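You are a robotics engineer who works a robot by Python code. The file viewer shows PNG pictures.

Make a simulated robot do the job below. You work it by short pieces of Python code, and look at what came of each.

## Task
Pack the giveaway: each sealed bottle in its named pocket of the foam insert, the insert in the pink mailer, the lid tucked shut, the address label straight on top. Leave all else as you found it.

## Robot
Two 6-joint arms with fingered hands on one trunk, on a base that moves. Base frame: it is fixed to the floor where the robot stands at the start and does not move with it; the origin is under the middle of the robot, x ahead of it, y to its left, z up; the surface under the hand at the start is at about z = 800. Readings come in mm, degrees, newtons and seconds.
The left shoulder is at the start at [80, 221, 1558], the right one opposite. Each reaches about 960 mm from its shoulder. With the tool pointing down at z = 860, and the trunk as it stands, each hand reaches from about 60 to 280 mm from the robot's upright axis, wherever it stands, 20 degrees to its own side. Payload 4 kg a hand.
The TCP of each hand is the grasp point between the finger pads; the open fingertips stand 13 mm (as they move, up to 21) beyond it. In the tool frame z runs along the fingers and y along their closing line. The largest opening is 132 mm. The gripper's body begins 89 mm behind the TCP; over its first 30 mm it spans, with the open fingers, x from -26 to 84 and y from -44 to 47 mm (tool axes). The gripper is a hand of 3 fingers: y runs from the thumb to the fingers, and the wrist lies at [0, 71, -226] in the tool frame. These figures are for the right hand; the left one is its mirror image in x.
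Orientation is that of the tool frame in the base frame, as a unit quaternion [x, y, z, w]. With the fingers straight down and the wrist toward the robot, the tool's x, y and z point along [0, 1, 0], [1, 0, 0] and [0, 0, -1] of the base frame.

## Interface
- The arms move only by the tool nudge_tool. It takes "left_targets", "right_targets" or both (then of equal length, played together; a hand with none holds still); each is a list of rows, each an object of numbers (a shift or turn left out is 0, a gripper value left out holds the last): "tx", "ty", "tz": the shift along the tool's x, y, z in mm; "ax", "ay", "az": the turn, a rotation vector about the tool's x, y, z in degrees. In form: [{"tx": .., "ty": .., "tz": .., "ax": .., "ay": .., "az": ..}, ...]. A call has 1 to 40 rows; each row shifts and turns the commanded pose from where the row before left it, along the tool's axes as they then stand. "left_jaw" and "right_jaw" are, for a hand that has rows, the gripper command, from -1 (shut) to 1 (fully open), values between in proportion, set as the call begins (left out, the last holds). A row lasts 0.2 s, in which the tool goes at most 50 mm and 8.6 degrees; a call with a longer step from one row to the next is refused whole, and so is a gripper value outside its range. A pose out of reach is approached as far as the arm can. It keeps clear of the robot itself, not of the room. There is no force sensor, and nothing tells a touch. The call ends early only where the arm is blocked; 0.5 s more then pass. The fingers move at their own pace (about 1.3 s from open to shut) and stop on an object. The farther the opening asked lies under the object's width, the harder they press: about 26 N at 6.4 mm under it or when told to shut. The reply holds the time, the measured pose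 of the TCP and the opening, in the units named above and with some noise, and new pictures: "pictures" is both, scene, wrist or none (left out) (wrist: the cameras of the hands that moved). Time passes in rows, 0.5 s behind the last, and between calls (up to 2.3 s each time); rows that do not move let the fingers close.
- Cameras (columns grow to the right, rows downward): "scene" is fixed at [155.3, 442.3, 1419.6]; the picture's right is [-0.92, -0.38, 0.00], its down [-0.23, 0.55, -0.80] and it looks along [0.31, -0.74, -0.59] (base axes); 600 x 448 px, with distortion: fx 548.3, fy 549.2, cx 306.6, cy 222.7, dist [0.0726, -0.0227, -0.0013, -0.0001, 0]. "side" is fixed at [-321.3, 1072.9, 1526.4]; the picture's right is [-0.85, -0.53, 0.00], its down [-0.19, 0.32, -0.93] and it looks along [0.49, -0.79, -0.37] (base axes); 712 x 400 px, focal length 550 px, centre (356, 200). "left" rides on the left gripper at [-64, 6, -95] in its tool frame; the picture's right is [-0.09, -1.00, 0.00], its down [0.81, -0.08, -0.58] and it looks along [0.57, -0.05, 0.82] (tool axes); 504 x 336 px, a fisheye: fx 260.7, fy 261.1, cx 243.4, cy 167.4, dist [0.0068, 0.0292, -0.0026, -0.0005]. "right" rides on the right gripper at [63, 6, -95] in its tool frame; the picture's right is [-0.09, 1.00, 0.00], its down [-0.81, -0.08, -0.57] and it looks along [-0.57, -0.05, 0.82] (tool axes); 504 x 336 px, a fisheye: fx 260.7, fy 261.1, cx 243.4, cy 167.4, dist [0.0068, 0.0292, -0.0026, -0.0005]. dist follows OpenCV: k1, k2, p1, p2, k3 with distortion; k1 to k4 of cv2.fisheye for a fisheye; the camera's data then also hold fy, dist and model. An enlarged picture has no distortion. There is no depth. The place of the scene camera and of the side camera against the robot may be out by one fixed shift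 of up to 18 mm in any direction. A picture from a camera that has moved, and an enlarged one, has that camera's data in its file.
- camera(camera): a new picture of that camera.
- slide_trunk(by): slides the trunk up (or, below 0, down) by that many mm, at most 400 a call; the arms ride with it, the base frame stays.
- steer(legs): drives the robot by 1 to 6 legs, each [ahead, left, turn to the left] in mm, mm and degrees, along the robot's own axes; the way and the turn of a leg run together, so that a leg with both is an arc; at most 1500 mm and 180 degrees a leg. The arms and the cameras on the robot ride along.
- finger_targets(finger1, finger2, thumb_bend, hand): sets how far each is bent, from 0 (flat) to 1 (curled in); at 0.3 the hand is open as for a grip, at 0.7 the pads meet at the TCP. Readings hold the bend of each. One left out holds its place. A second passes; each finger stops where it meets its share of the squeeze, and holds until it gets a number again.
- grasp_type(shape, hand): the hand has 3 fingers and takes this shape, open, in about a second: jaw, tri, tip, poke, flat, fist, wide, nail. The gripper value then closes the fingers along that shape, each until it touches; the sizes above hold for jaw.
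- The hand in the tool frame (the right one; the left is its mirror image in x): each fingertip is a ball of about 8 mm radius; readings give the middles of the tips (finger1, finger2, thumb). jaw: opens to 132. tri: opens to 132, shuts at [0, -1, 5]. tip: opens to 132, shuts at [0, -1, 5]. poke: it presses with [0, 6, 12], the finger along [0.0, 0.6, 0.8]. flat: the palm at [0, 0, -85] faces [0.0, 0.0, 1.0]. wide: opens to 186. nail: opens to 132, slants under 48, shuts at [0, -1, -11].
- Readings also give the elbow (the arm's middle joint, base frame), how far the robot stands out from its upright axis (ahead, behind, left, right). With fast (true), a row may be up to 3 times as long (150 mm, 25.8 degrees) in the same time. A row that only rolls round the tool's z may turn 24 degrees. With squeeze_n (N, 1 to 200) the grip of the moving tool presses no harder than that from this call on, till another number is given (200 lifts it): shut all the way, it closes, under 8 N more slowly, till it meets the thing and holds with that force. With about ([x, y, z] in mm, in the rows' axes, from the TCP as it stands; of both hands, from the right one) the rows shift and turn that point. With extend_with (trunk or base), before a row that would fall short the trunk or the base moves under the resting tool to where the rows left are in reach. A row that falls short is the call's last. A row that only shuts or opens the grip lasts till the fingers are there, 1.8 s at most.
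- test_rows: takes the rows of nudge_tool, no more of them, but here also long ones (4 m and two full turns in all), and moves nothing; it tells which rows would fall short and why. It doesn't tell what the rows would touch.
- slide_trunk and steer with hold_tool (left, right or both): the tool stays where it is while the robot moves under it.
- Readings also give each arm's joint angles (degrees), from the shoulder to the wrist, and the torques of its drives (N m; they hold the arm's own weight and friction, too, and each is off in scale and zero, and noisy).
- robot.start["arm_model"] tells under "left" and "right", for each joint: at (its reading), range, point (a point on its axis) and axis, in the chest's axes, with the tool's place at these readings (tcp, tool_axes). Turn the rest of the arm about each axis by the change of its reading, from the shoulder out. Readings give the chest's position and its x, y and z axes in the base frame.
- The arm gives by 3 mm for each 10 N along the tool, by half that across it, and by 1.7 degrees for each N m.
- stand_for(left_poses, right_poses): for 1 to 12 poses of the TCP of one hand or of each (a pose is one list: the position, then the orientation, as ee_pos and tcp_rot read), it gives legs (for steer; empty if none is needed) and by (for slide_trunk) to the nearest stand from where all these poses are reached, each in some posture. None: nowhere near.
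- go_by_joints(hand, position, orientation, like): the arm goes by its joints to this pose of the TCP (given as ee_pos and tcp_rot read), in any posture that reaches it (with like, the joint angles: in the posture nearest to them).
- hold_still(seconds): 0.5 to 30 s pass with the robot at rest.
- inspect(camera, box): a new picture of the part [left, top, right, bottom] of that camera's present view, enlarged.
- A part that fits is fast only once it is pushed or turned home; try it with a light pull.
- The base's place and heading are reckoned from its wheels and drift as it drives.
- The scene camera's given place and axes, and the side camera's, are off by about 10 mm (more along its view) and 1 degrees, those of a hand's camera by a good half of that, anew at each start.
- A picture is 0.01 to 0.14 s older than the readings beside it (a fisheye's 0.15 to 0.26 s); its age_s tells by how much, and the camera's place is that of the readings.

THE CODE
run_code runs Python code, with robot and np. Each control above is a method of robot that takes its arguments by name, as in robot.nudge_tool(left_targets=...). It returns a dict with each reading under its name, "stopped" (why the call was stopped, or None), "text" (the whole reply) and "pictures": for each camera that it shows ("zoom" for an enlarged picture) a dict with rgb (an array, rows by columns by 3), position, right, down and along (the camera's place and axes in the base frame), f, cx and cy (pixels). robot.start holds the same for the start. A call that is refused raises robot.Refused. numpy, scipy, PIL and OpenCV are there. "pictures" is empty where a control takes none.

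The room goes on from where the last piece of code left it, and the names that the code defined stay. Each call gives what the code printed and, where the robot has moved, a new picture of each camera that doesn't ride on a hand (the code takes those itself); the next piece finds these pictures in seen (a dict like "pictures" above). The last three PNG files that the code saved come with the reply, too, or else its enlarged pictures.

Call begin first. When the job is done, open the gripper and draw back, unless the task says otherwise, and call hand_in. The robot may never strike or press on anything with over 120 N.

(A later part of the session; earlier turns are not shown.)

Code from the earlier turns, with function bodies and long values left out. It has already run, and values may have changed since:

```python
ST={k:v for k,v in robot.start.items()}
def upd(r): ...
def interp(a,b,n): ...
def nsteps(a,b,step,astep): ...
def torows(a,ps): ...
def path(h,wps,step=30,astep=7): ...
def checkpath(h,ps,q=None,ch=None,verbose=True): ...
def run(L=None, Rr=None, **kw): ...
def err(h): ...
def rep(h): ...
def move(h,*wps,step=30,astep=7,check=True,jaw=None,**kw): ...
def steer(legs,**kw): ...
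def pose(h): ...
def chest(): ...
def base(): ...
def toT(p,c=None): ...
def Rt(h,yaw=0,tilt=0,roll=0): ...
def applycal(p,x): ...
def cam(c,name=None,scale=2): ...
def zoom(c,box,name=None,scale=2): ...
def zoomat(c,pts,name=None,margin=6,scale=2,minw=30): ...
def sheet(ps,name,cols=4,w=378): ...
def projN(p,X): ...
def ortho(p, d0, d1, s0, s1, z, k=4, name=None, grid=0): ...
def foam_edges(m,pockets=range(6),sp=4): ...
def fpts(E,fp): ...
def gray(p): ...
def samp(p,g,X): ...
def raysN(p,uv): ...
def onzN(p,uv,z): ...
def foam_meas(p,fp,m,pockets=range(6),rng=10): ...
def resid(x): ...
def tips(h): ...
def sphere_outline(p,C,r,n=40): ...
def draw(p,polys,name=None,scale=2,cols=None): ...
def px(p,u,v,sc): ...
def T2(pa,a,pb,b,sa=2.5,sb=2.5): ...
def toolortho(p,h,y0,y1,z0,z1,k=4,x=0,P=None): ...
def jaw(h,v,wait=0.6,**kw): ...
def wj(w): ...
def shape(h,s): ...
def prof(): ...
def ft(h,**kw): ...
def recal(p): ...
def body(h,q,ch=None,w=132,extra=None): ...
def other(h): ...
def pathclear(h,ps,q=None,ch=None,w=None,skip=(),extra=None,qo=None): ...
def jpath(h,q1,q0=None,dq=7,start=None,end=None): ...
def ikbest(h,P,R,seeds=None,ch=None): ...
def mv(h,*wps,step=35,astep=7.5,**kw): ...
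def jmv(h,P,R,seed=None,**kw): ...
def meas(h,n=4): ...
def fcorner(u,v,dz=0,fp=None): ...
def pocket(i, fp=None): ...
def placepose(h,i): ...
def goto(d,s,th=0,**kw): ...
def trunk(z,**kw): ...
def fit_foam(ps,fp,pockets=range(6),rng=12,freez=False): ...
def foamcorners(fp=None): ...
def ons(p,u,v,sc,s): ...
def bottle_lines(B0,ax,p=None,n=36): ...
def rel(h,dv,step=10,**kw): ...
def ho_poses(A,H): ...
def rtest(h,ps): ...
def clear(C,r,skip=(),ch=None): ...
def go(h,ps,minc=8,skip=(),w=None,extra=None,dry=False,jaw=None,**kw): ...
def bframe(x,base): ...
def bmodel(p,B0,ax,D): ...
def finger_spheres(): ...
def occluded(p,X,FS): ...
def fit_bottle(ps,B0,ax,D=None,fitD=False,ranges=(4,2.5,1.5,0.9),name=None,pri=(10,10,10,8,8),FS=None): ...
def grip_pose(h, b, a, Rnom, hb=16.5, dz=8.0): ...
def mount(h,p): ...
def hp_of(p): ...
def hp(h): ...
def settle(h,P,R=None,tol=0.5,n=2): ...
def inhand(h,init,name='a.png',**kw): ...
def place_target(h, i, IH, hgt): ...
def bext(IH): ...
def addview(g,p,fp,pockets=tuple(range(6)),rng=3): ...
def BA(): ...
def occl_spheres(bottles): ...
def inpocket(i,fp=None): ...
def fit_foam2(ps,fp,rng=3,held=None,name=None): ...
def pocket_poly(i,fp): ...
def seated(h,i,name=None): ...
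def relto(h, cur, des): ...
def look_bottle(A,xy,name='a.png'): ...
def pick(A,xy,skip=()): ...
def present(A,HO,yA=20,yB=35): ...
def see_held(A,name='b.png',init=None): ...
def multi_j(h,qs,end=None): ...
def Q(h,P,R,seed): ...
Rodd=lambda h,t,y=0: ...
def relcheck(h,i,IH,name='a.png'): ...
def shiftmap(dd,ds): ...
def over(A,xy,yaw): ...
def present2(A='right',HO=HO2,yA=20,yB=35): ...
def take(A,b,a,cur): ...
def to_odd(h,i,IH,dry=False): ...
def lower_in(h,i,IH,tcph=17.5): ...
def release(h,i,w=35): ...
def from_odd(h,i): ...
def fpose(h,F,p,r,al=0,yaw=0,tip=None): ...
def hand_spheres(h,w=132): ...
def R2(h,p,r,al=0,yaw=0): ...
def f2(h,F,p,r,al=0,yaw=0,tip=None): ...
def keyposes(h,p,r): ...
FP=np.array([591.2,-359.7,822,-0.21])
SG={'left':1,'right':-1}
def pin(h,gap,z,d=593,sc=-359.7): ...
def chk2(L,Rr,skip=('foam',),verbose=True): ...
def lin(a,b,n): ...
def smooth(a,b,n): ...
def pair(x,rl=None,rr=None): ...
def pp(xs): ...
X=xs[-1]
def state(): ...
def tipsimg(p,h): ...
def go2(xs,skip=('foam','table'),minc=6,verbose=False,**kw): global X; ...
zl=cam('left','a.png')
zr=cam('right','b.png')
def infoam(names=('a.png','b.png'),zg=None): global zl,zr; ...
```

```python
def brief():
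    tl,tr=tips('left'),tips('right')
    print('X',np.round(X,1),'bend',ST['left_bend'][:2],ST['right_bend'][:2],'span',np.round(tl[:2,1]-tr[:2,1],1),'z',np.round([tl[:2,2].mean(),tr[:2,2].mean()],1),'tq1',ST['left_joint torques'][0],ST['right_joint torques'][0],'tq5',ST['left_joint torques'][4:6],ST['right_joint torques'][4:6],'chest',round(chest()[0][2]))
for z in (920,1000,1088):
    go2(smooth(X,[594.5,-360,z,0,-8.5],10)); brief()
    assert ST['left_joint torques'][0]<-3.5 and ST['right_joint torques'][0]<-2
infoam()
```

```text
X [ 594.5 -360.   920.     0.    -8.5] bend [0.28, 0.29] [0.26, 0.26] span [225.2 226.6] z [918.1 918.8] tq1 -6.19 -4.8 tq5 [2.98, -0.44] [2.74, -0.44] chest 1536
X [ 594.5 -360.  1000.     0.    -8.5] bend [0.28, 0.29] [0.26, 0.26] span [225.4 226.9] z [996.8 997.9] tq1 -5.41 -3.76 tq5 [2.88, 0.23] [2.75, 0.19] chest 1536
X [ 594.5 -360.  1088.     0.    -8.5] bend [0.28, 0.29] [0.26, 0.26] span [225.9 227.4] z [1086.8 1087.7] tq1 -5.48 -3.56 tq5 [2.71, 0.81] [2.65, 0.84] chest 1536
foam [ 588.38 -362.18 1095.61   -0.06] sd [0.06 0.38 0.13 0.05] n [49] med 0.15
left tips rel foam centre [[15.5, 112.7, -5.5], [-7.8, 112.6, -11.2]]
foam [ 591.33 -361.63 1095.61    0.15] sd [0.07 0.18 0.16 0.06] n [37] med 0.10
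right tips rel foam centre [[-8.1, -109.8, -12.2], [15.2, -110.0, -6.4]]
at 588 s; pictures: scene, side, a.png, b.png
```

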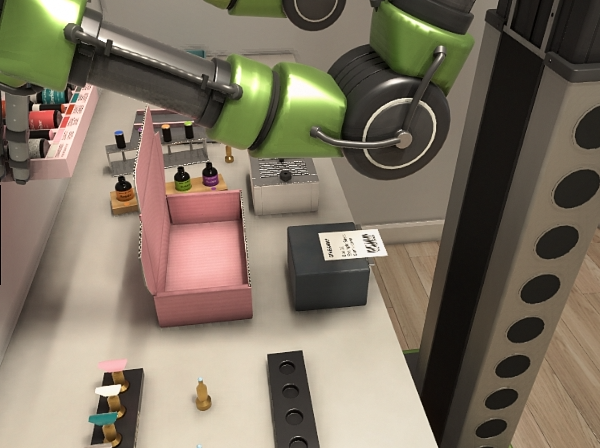

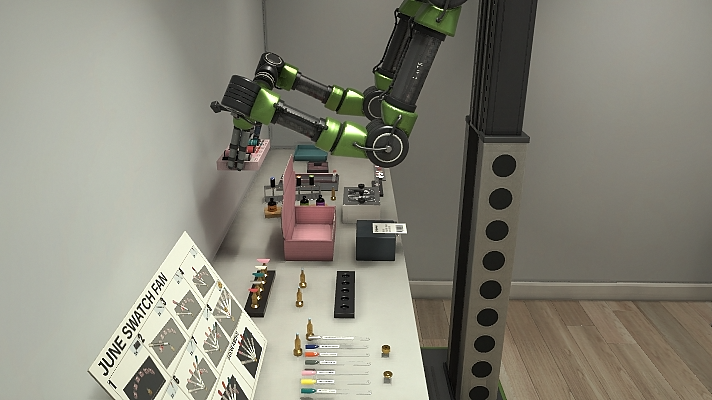

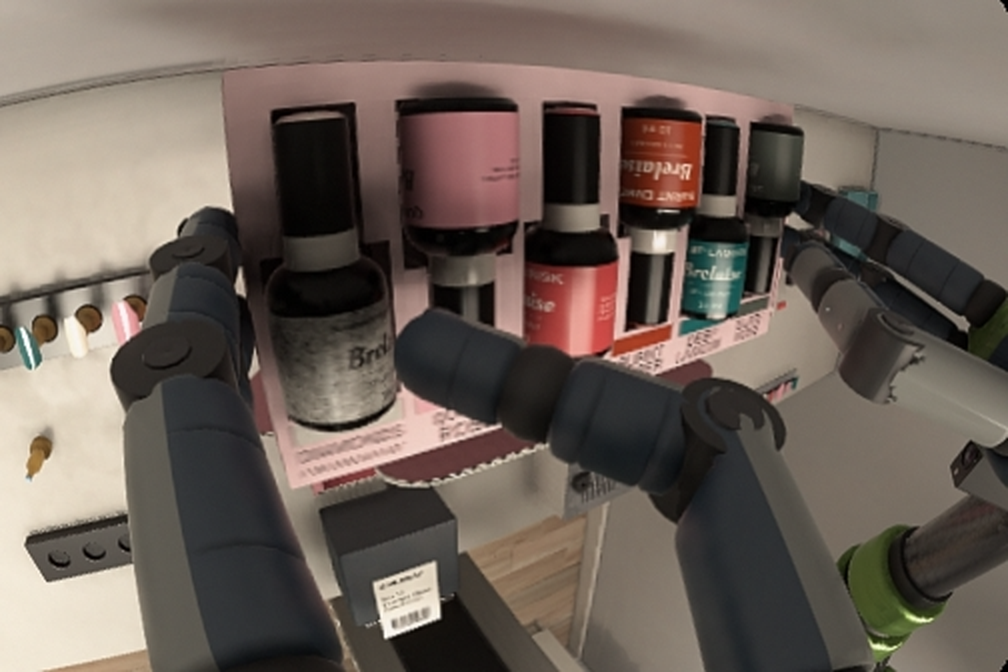

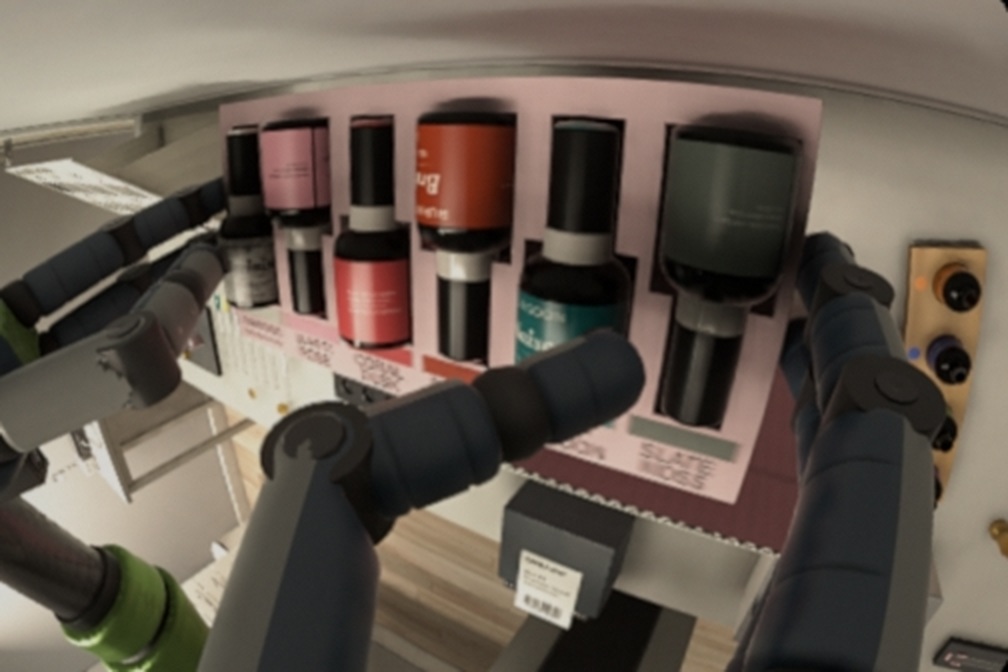

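```python
go2(smooth(X,[500,-366,1088,0,-8.7],10)); brief()
go2(smooth(X,[408,-372,1088,0,-8.7],10)); brief()
assert ST['left_joint torques'][4]>1.8 and ST['right_joint torques'][4]>1.8
fs=infoam()
```

```text
X [ 500.  -366.  1088.     0.    -8.7] bend [0.28, 0.29] [0.26, 0.26] span [224.9 226.7] z [1086.7 1086.9] tq1 -4.61 -3.39 tq5 [2.93, 0.92] [2.87, 1.06] chest 1535
X [ 408.  -372.  1088.     0.    -8.7] bend [0.28, 0.28] [0.26, 0.26] span [227.4 226.7] z [1088.1 1085.7] tq1 -4.1 -2.88 tq5 [3.01, 0.93] [2.93, 1.22] chest 1535
foam [ 405.18 -374.59 1095.69    0.16] sd [0.05 0.39 0.14 0.05] n [43] med 0.09
left tips rel foam centre [[14.8, 111.5, -4.5], [-8.5, 111.4, -10.2]]
foam [ 405.21 -373.92 1095.3     0.34] sd [0.06 0.15 0.16 0.06] n [45] med 0.07
right tips rel foam centre [[-8.0, -108.8, -12.3], [15.3, -109.0, -6.5]]
at 593 s; pictures: scene, side, a.png, b.png
```

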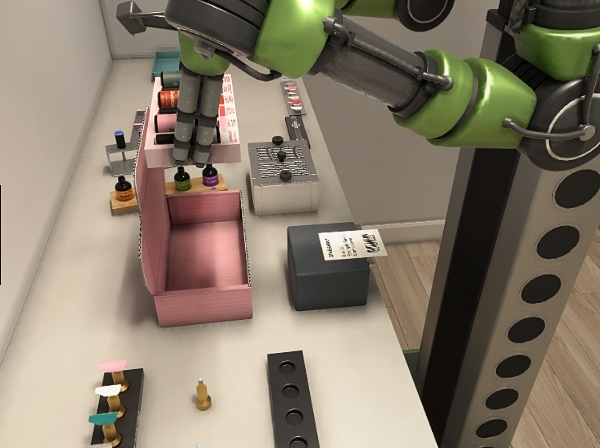

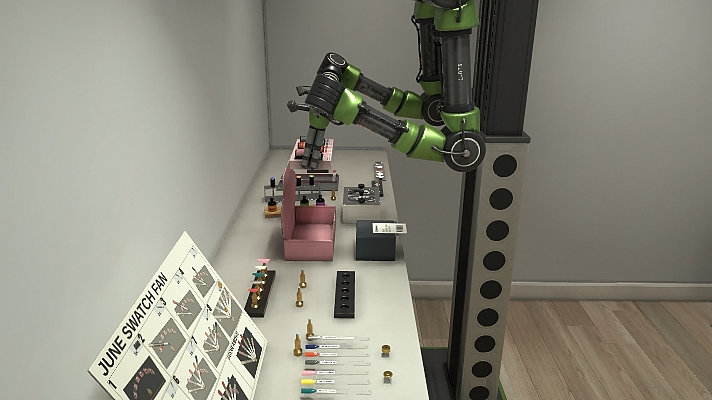

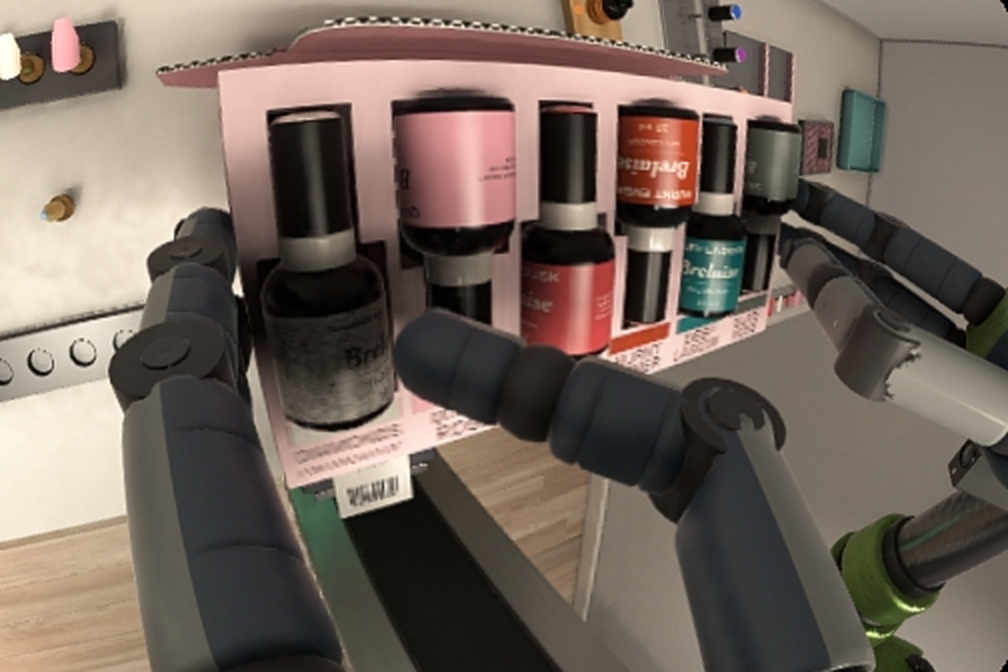

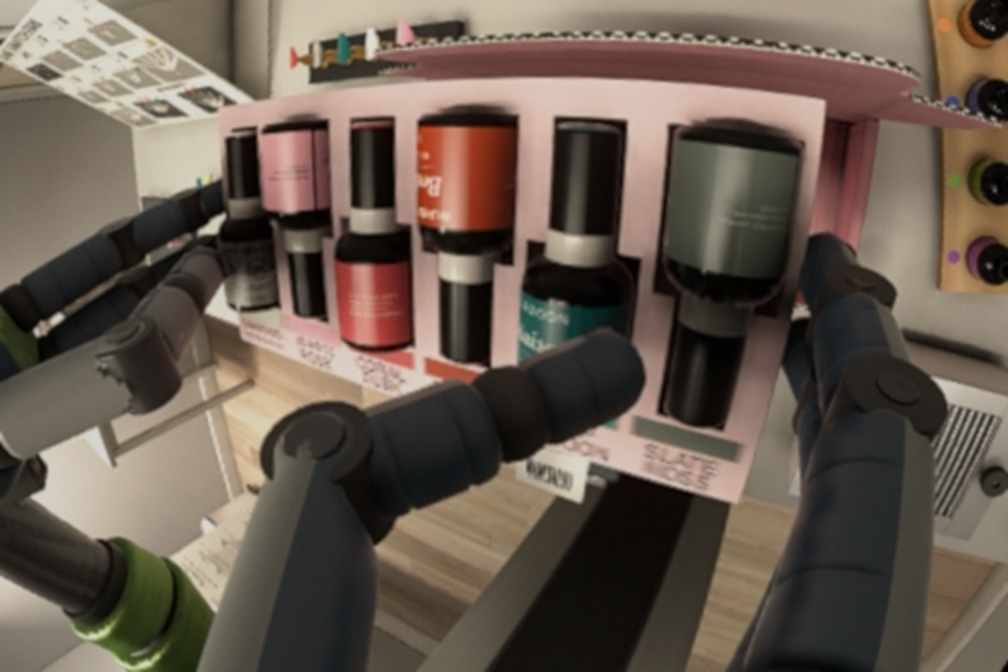

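```python
go2(smooth(X,[408,-372,980,0,-8.7],10)); brief()
go2(smooth(X,[414,-372,897,0,-8.7],9),verbose=True); brief()
fs=infoam()
zs=zoomat('side',[[340,-240,790],[500,-240,790],[340,-540,930],[500,-540,930]],'c.png')
```

```text
X [ 408.  -372.   980.     0.    -8.7] bend [0.28, 0.28] [0.26, 0.26] span [226.8 226.5] z [979.9 978.7] tq1 -4.77 -2.49 tq5 [2.82, 0.15] [2.73, 0.22] chest 1535
left {'lid': 22, 'box': 28, 'dflap': 45, 'printer': 93}
right {'lid': 14, 'box': 25, 'dflap': 45, 'openb': 78}
ik 0.0 hands apart 62 | every row is in reach
left fingertips at the last pose, as now bent (base frame): [[502.0, -1.0, 898.0], [481.0, -13.0, 893.0], [503.0, -47.0, 941.0]]
right fingertips at the last pose, as now bent (base frame): [[617.0, -189.0, 898.0], [597.0, -202.0, 894.0], [576.0, -166.0, 941.0]]
X [ 414.  -372.   897.     0.    -8.7] bend [0.28, 0.28] [0.26, 0.26] span [226.  227.1] z [895.7 895.2] tq1 -3.8 -2.2 tq5 [2.64, -0.35] [2.52, -0.36] chest 1535
foam [ 409.87 -375.1   904.61    0.39] sd [0.05 0.4  0.14 0.05] n [52] med 0.11
left tips rel foam centre [[14.5, 111.9, -5.0], [-8.9, 111.8, -10.7]]
foam [ 409.69 -374.47  905.38    0.28] sd [0.1  0.12 0.18 0.09] n [35] med 0.09
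right tips rel foam centre [[-8.0, -109.2, -11.5], [15.3, -109.3, -5.7]]
at 598 s; pictures: scene, side, a.png, b.png, c.png
```

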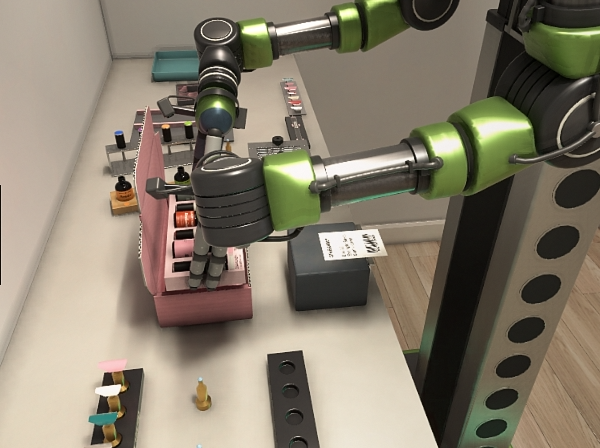

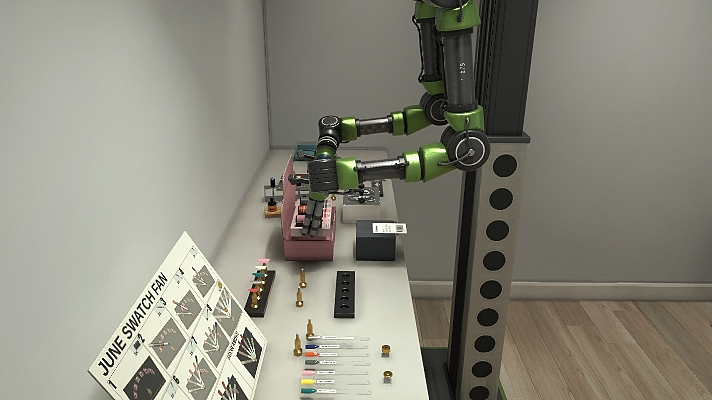

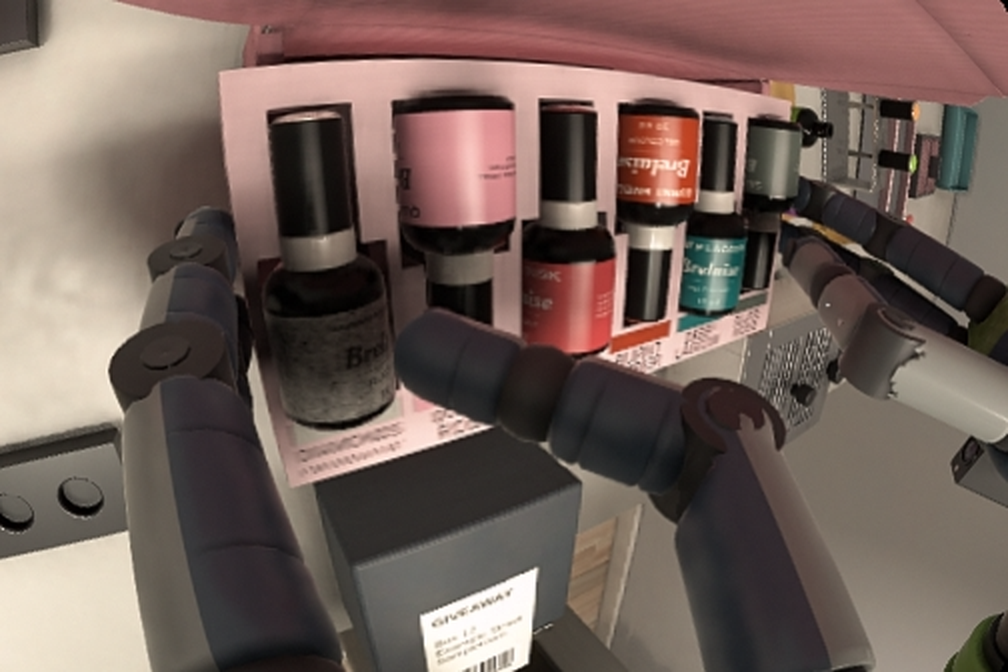

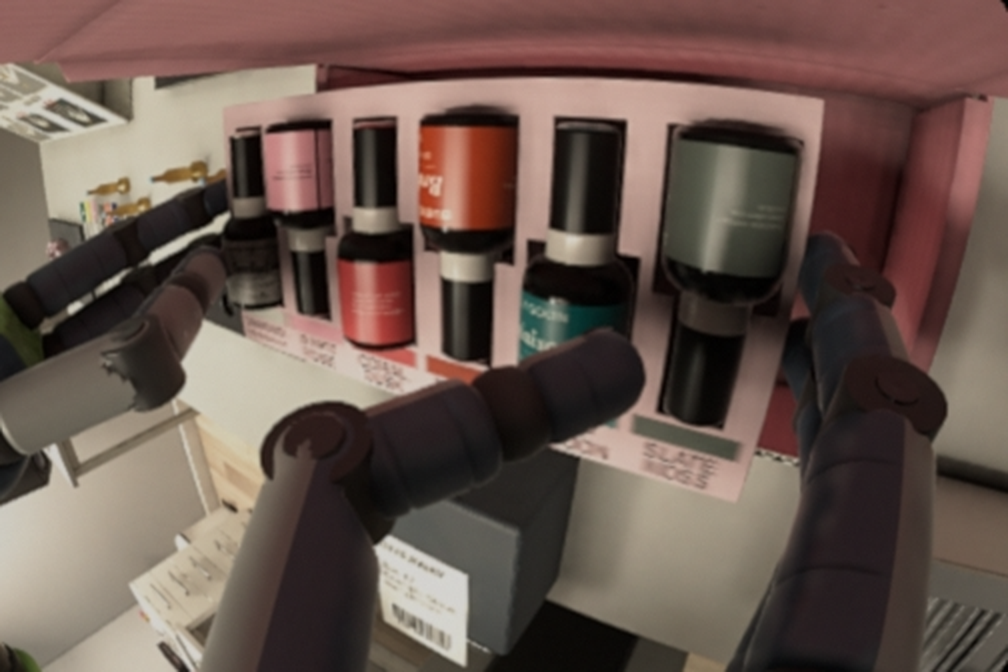

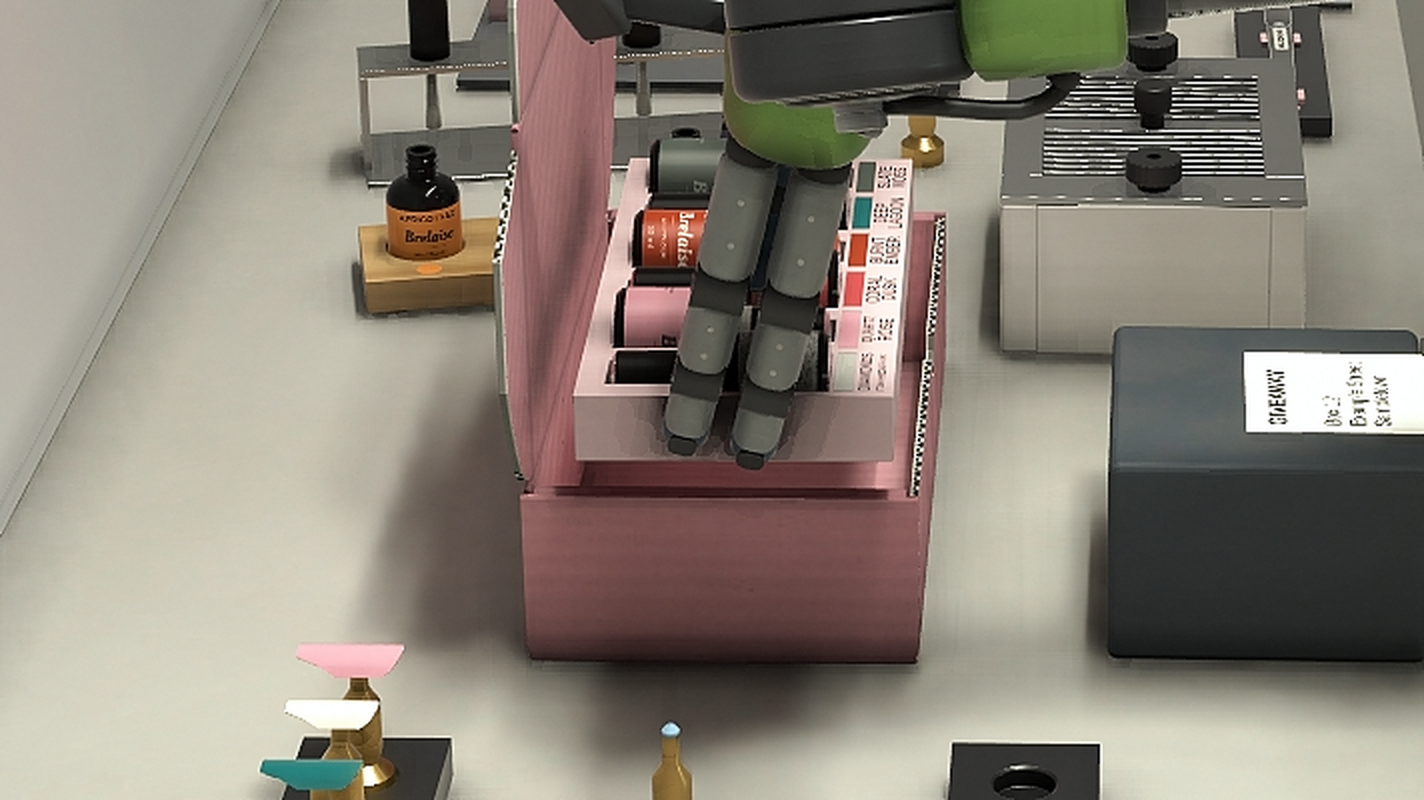

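```python
go2(smooth(X,[418,-365,895,0,-8.7],3)); 
go2(smooth(X,[418,-365,860,18.5,-8.7],12),skip=('foam','table','box'),verbose=True); brief()
zl=cam('left','a.png'); zr=cam('right','b.png')
zs=zoomat('side',[[340,-240,790],[500,-240,790],[340,-540,930],[500,-540,930]],'c.png')
state()
```

```text
left {'lid': 9, 'dflap': 41, 'nails': 92, 'printer': 95}
right {'lid': 9, 'dflap': 9, 'dust': 47, 'openb': 55}
ik 0.0 hands apart 62 | every row is in reach
left fingertips at the last pose, as now bent (base frame): [[505.0, 1.0, 896.0], [484.0, -10.0, 891.0], [512.0, -54.0, 923.0]]
right fingertips at the last pose, as now bent (base frame): [[613.0, -175.0, 827.0], [593.0, -188.0, 822.0], [580.0, -166.0, 879.0]]
X [ 418.  -365.   860.    18.5   -8.7] bend [0.28, 0.28] [0.25, 0.26] span [215.5 215.8] z [894.5 822.9] tq1 -4.83 -1.92 tq5 [2.63, 0.19] [2.58, -1.92] chest 1535
left [0.28, 0.28, 0.92] [[428.1, -261.9, 897.3], [405.0, -260.0, 891.8], [405.7, -312.2, 924.1]] tq [-4.83, 4.84, -0.07, 7.35, 2.63, 0.19, -0.22]
right [0.25, 0.26, 0.92] [[427.7, -477.4, 825.5], [404.8, -475.9, 820.3], [405.0, -450.9, 878.7]] tq [-1.92, 6.64, 0.2, 7.68, 2.58, -1.92, -0.25]
at 602 s; pictures: scene, side, a.png, b.png, c.png
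```

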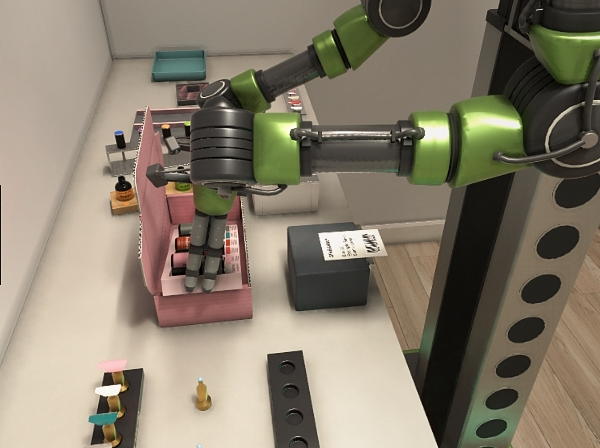

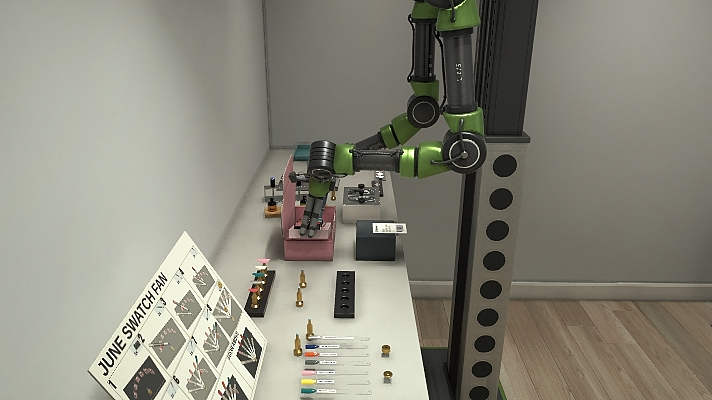

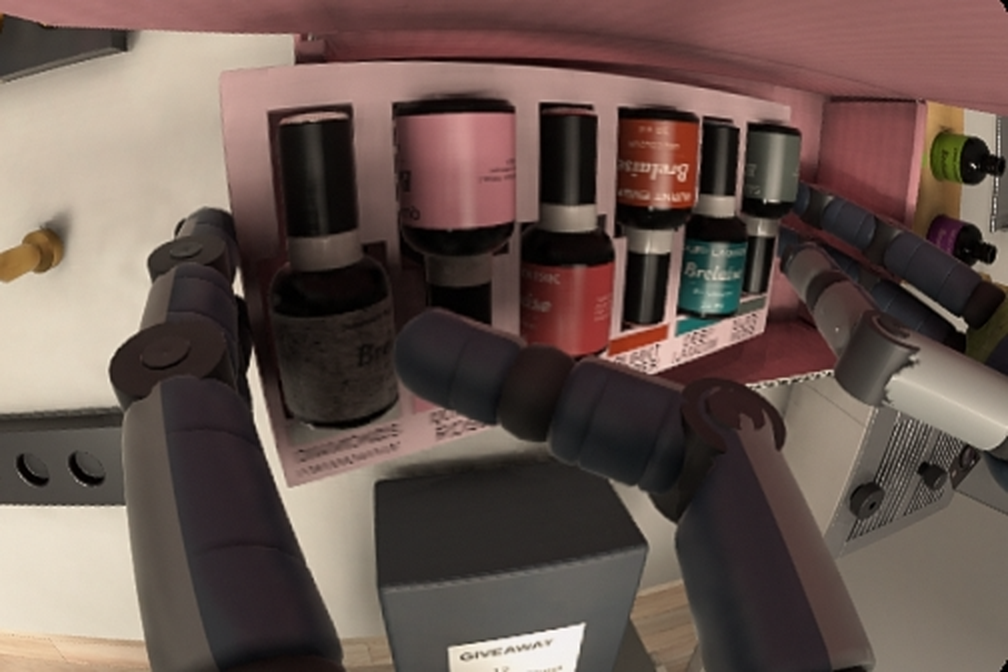

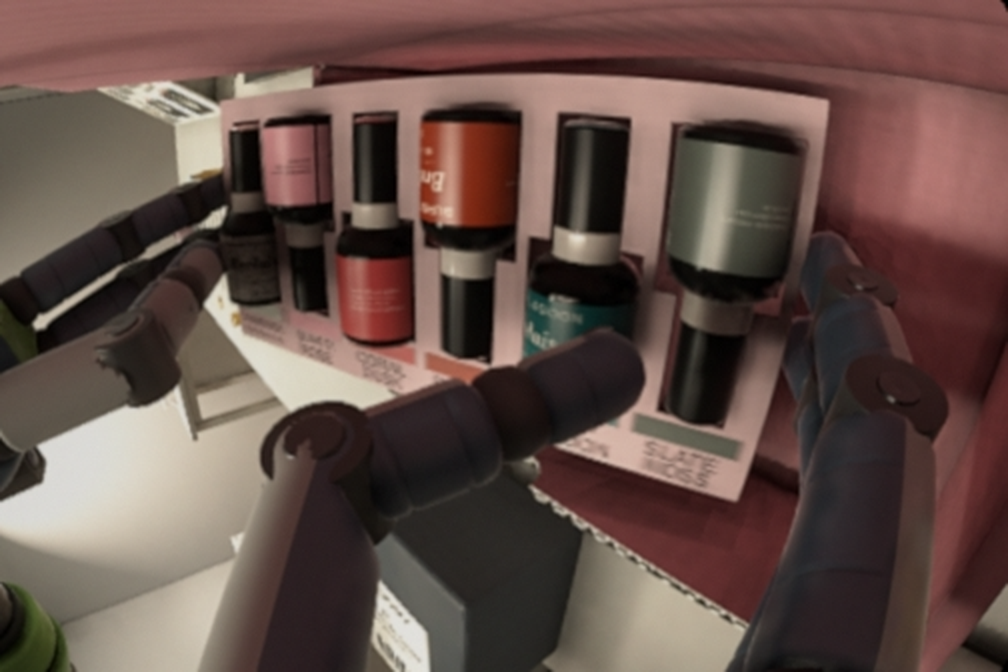

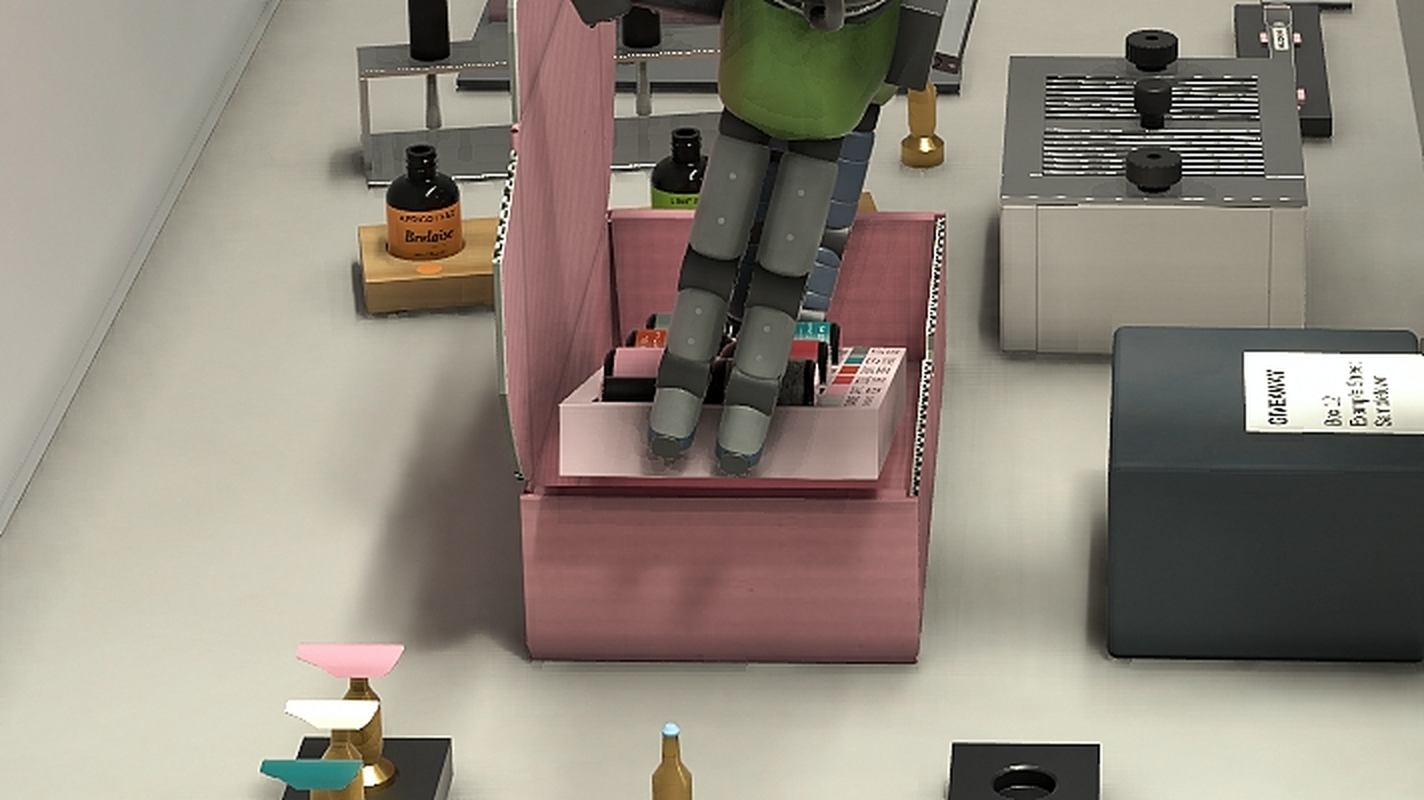

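```python
for z in (855,852,850):
    go2(smooth(X,[419,-365,z,18.5,-8.7],3),skip=('foam','table','box')); upd(robot.hold_still(seconds=0.5)); state()
zl=cam('left','a.png'); zr=cam('right','b.png')
zs=zoomat('side',[[340,-240,790],[500,-240,790],[340,-540,930],[500,-540,930]],'c.png')
```

```text
left [0.28, 0.28, 0.92] [[431.9, -262.5, 891.8], [408.9, -260.6, 886.3], [409.5, -312.9, 918.6]] tq [-4.55, 4.78, -0.12, 7.65, 2.74, 0.05, -0.17]
right [0.25, 0.25, 0.92] [[430.4, -475.8, 819.6], [407.4, -474.2, 814.4], [407.6, -449.2, 872.8]] tq [-2.97, 6.66, 0.17, 7.84, 2.67, -1.97, -0.24]
left [0.28, 0.28, 0.92] [[429.9, -261.7, 889.0], [406.2, -260.1, 884.7], [407.6, -312.1, 915.8]] tq [-4.17, 3.8, 0.04, 7.08, 2.34, 0.03, -0.08]
right [0.25, 0.26, 0.92] [[429.5, -475.4, 817.9], [406.5, -473.9, 812.7], [406.7, -448.9, 871.1]] tq [-2.23, 6.62, 0.43, 7.36, 2.34, -1.79, -0.17]
left [0.28, 0.29, 0.92] [[432.0, -262.1, 888.1], [408.8, -260.4, 884.1], [410.3, -312.6, 914.8]] tq [-3.6, 2.67, -0.15, 5.8, 1.98, -0.01, -0.05]
right [0.26, 0.26, 0.92] [[430.4, -475.6, 817.6], [405.9, -475.3, 813.1], [406.7, -450.4, 869.9]] tq [-2.41, 5.48, 0.64, 6.55, 1.85, -1.3, -0.19]
at 606 s; pictures: scene, side, a.png, b.png, c.png
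```

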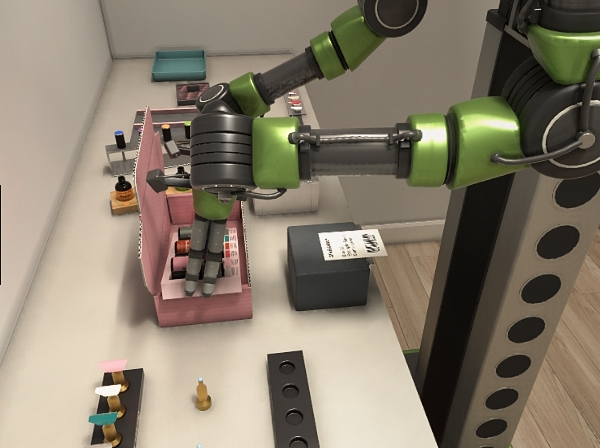

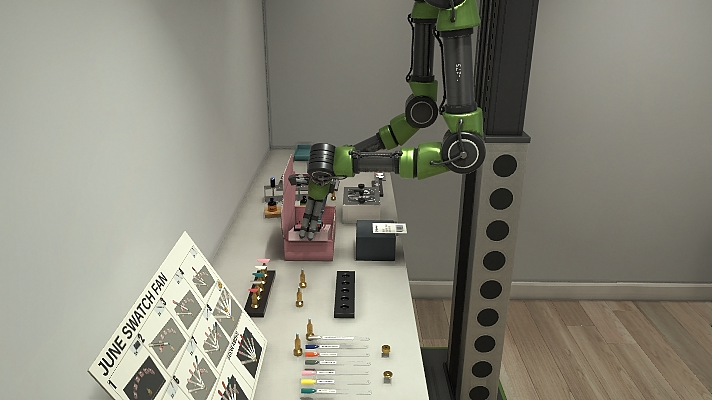

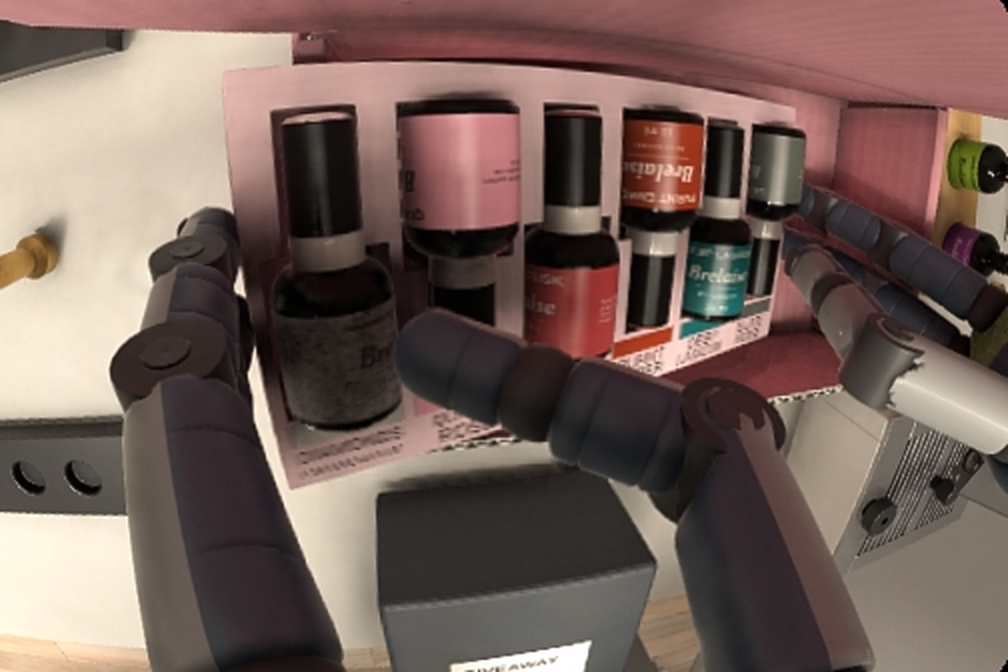

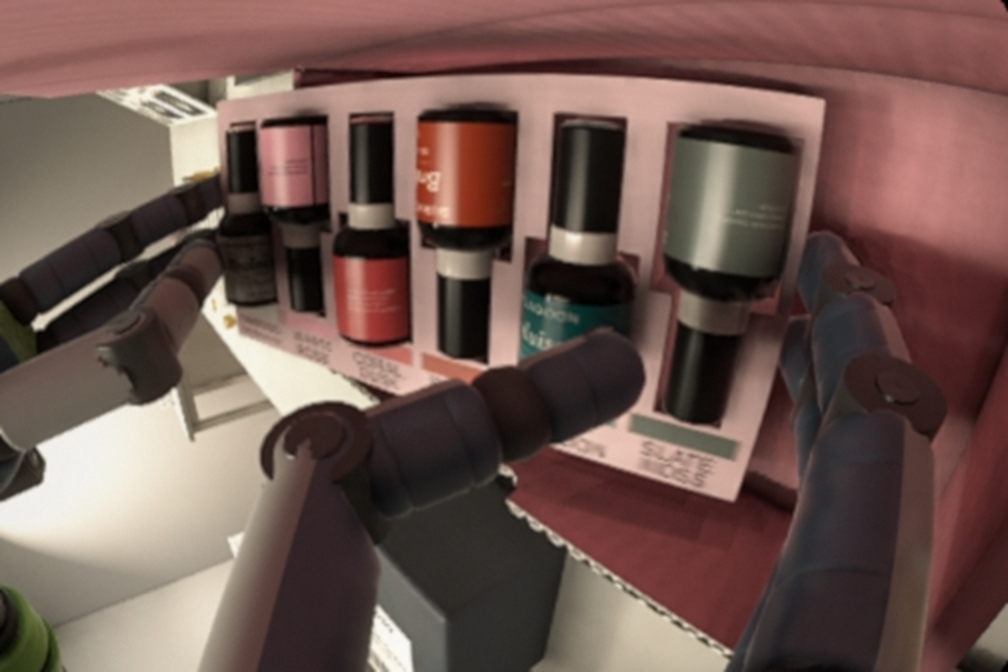

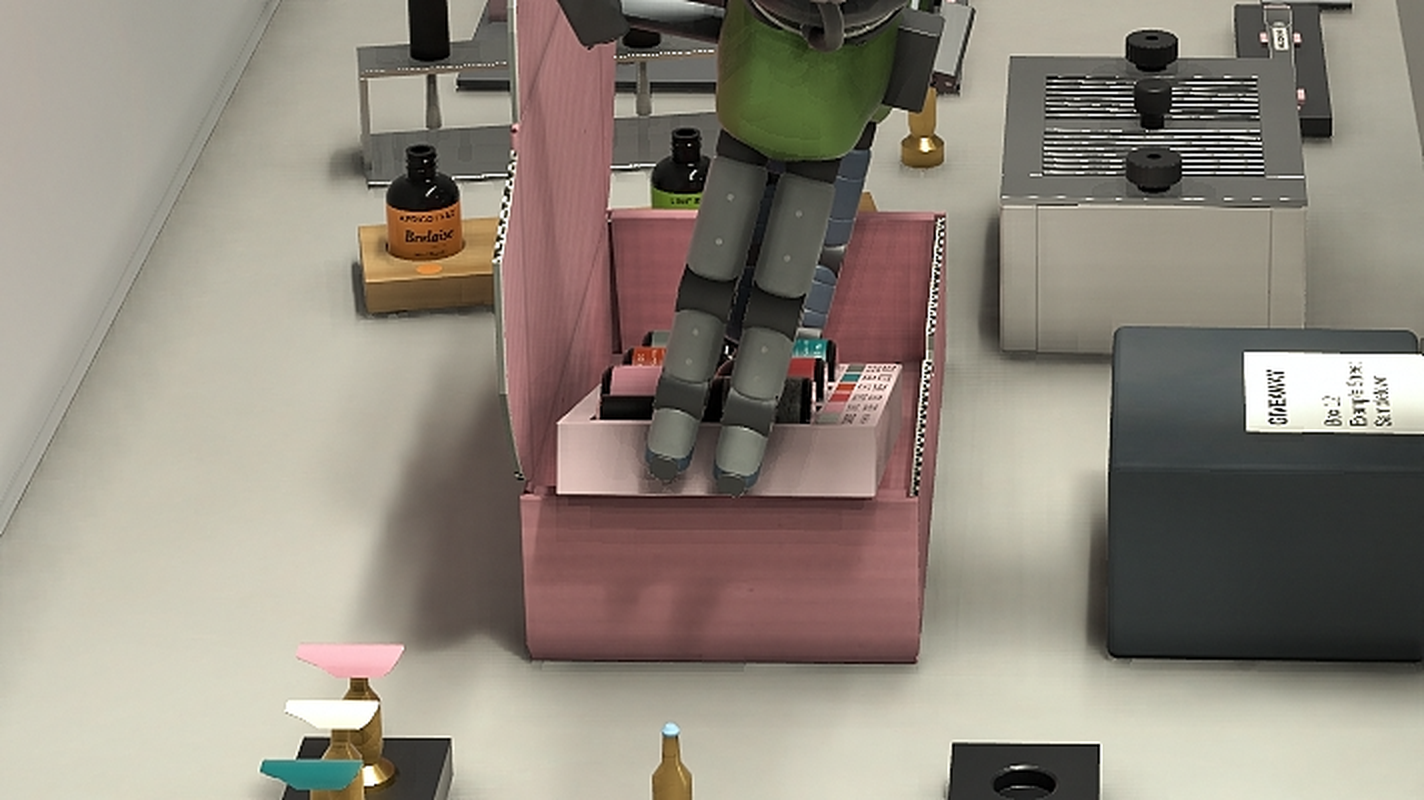

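```python
go2(smooth(X,[419,-365,852.5,18.5,-1.5],6),skip=('foam','table','box')); upd(robot.hold_still(seconds=0.5)); state()
rel('left',[0,10,2],step=4)
rel('right',[0,-2,2],step=2)
upd(robot.hold_still(seconds=1.0)); state()
zl=cam('left','a.png'); zr=cam('right','b.png')
zs=zoomat('side',[[340,-240,790],[500,-240,790],[340,-540,930],[500,-540,930]],'c.png')
```

```text
left [0.31, 0.3, 0.92] [[430.0, -261.9, 888.3], [406.1, -256.2, 885.6], [407.2, -307.2, 917.6]] tq [-2.04, 3.75, -0.15, 7.98, 0.93, 0.18, -0.06]
right [0.28, 0.27, 0.92] [[429.7, -477.7, 817.9], [406.2, -476.5, 813.0], [406.7, -453.7, 870.4]] tq [0.32, 6.09, 0.43, 7.05, 1.17, -0.6, -0.21]
left pos [ 410.61 -319.42  908.3 ] err [ 1.35 -1.06  0.36] [0.1  0.13 0.37] w 40.5 q [-6.7, -16.2, 0.0, 103.8, 50.9, -78.2, 79.5]
right pos [ 407.83 -430.3   876.9 ] err [-1.17 -0.87  1.  ] [ 0.06 -0.1  -0.02] w 42.1 q [5.8, -8.3, 0.0, 71.1, 88.8, -90.5, 49.2]
left [0.33, 0.3, 0.92] [[430.9, -256.2, 890.9], [408.3, -246.7, 888.5], [409.4, -297.7, 920.5]] tq [-1.32, 3.64, -0.24, 7.62, 0.71, 0.23, -0.05]
right [0.31, 0.31, 0.92] [[428.7, -476.3, 823.4], [405.6, -474.5, 818.7], [406.7, -456.0, 872.9]] tq [0.64, 5.72, 0.41, 6.31, 0.84, -0.46, -0.16]
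at 611 s; pictures: scene, side, a.png, b.png, c.png
```

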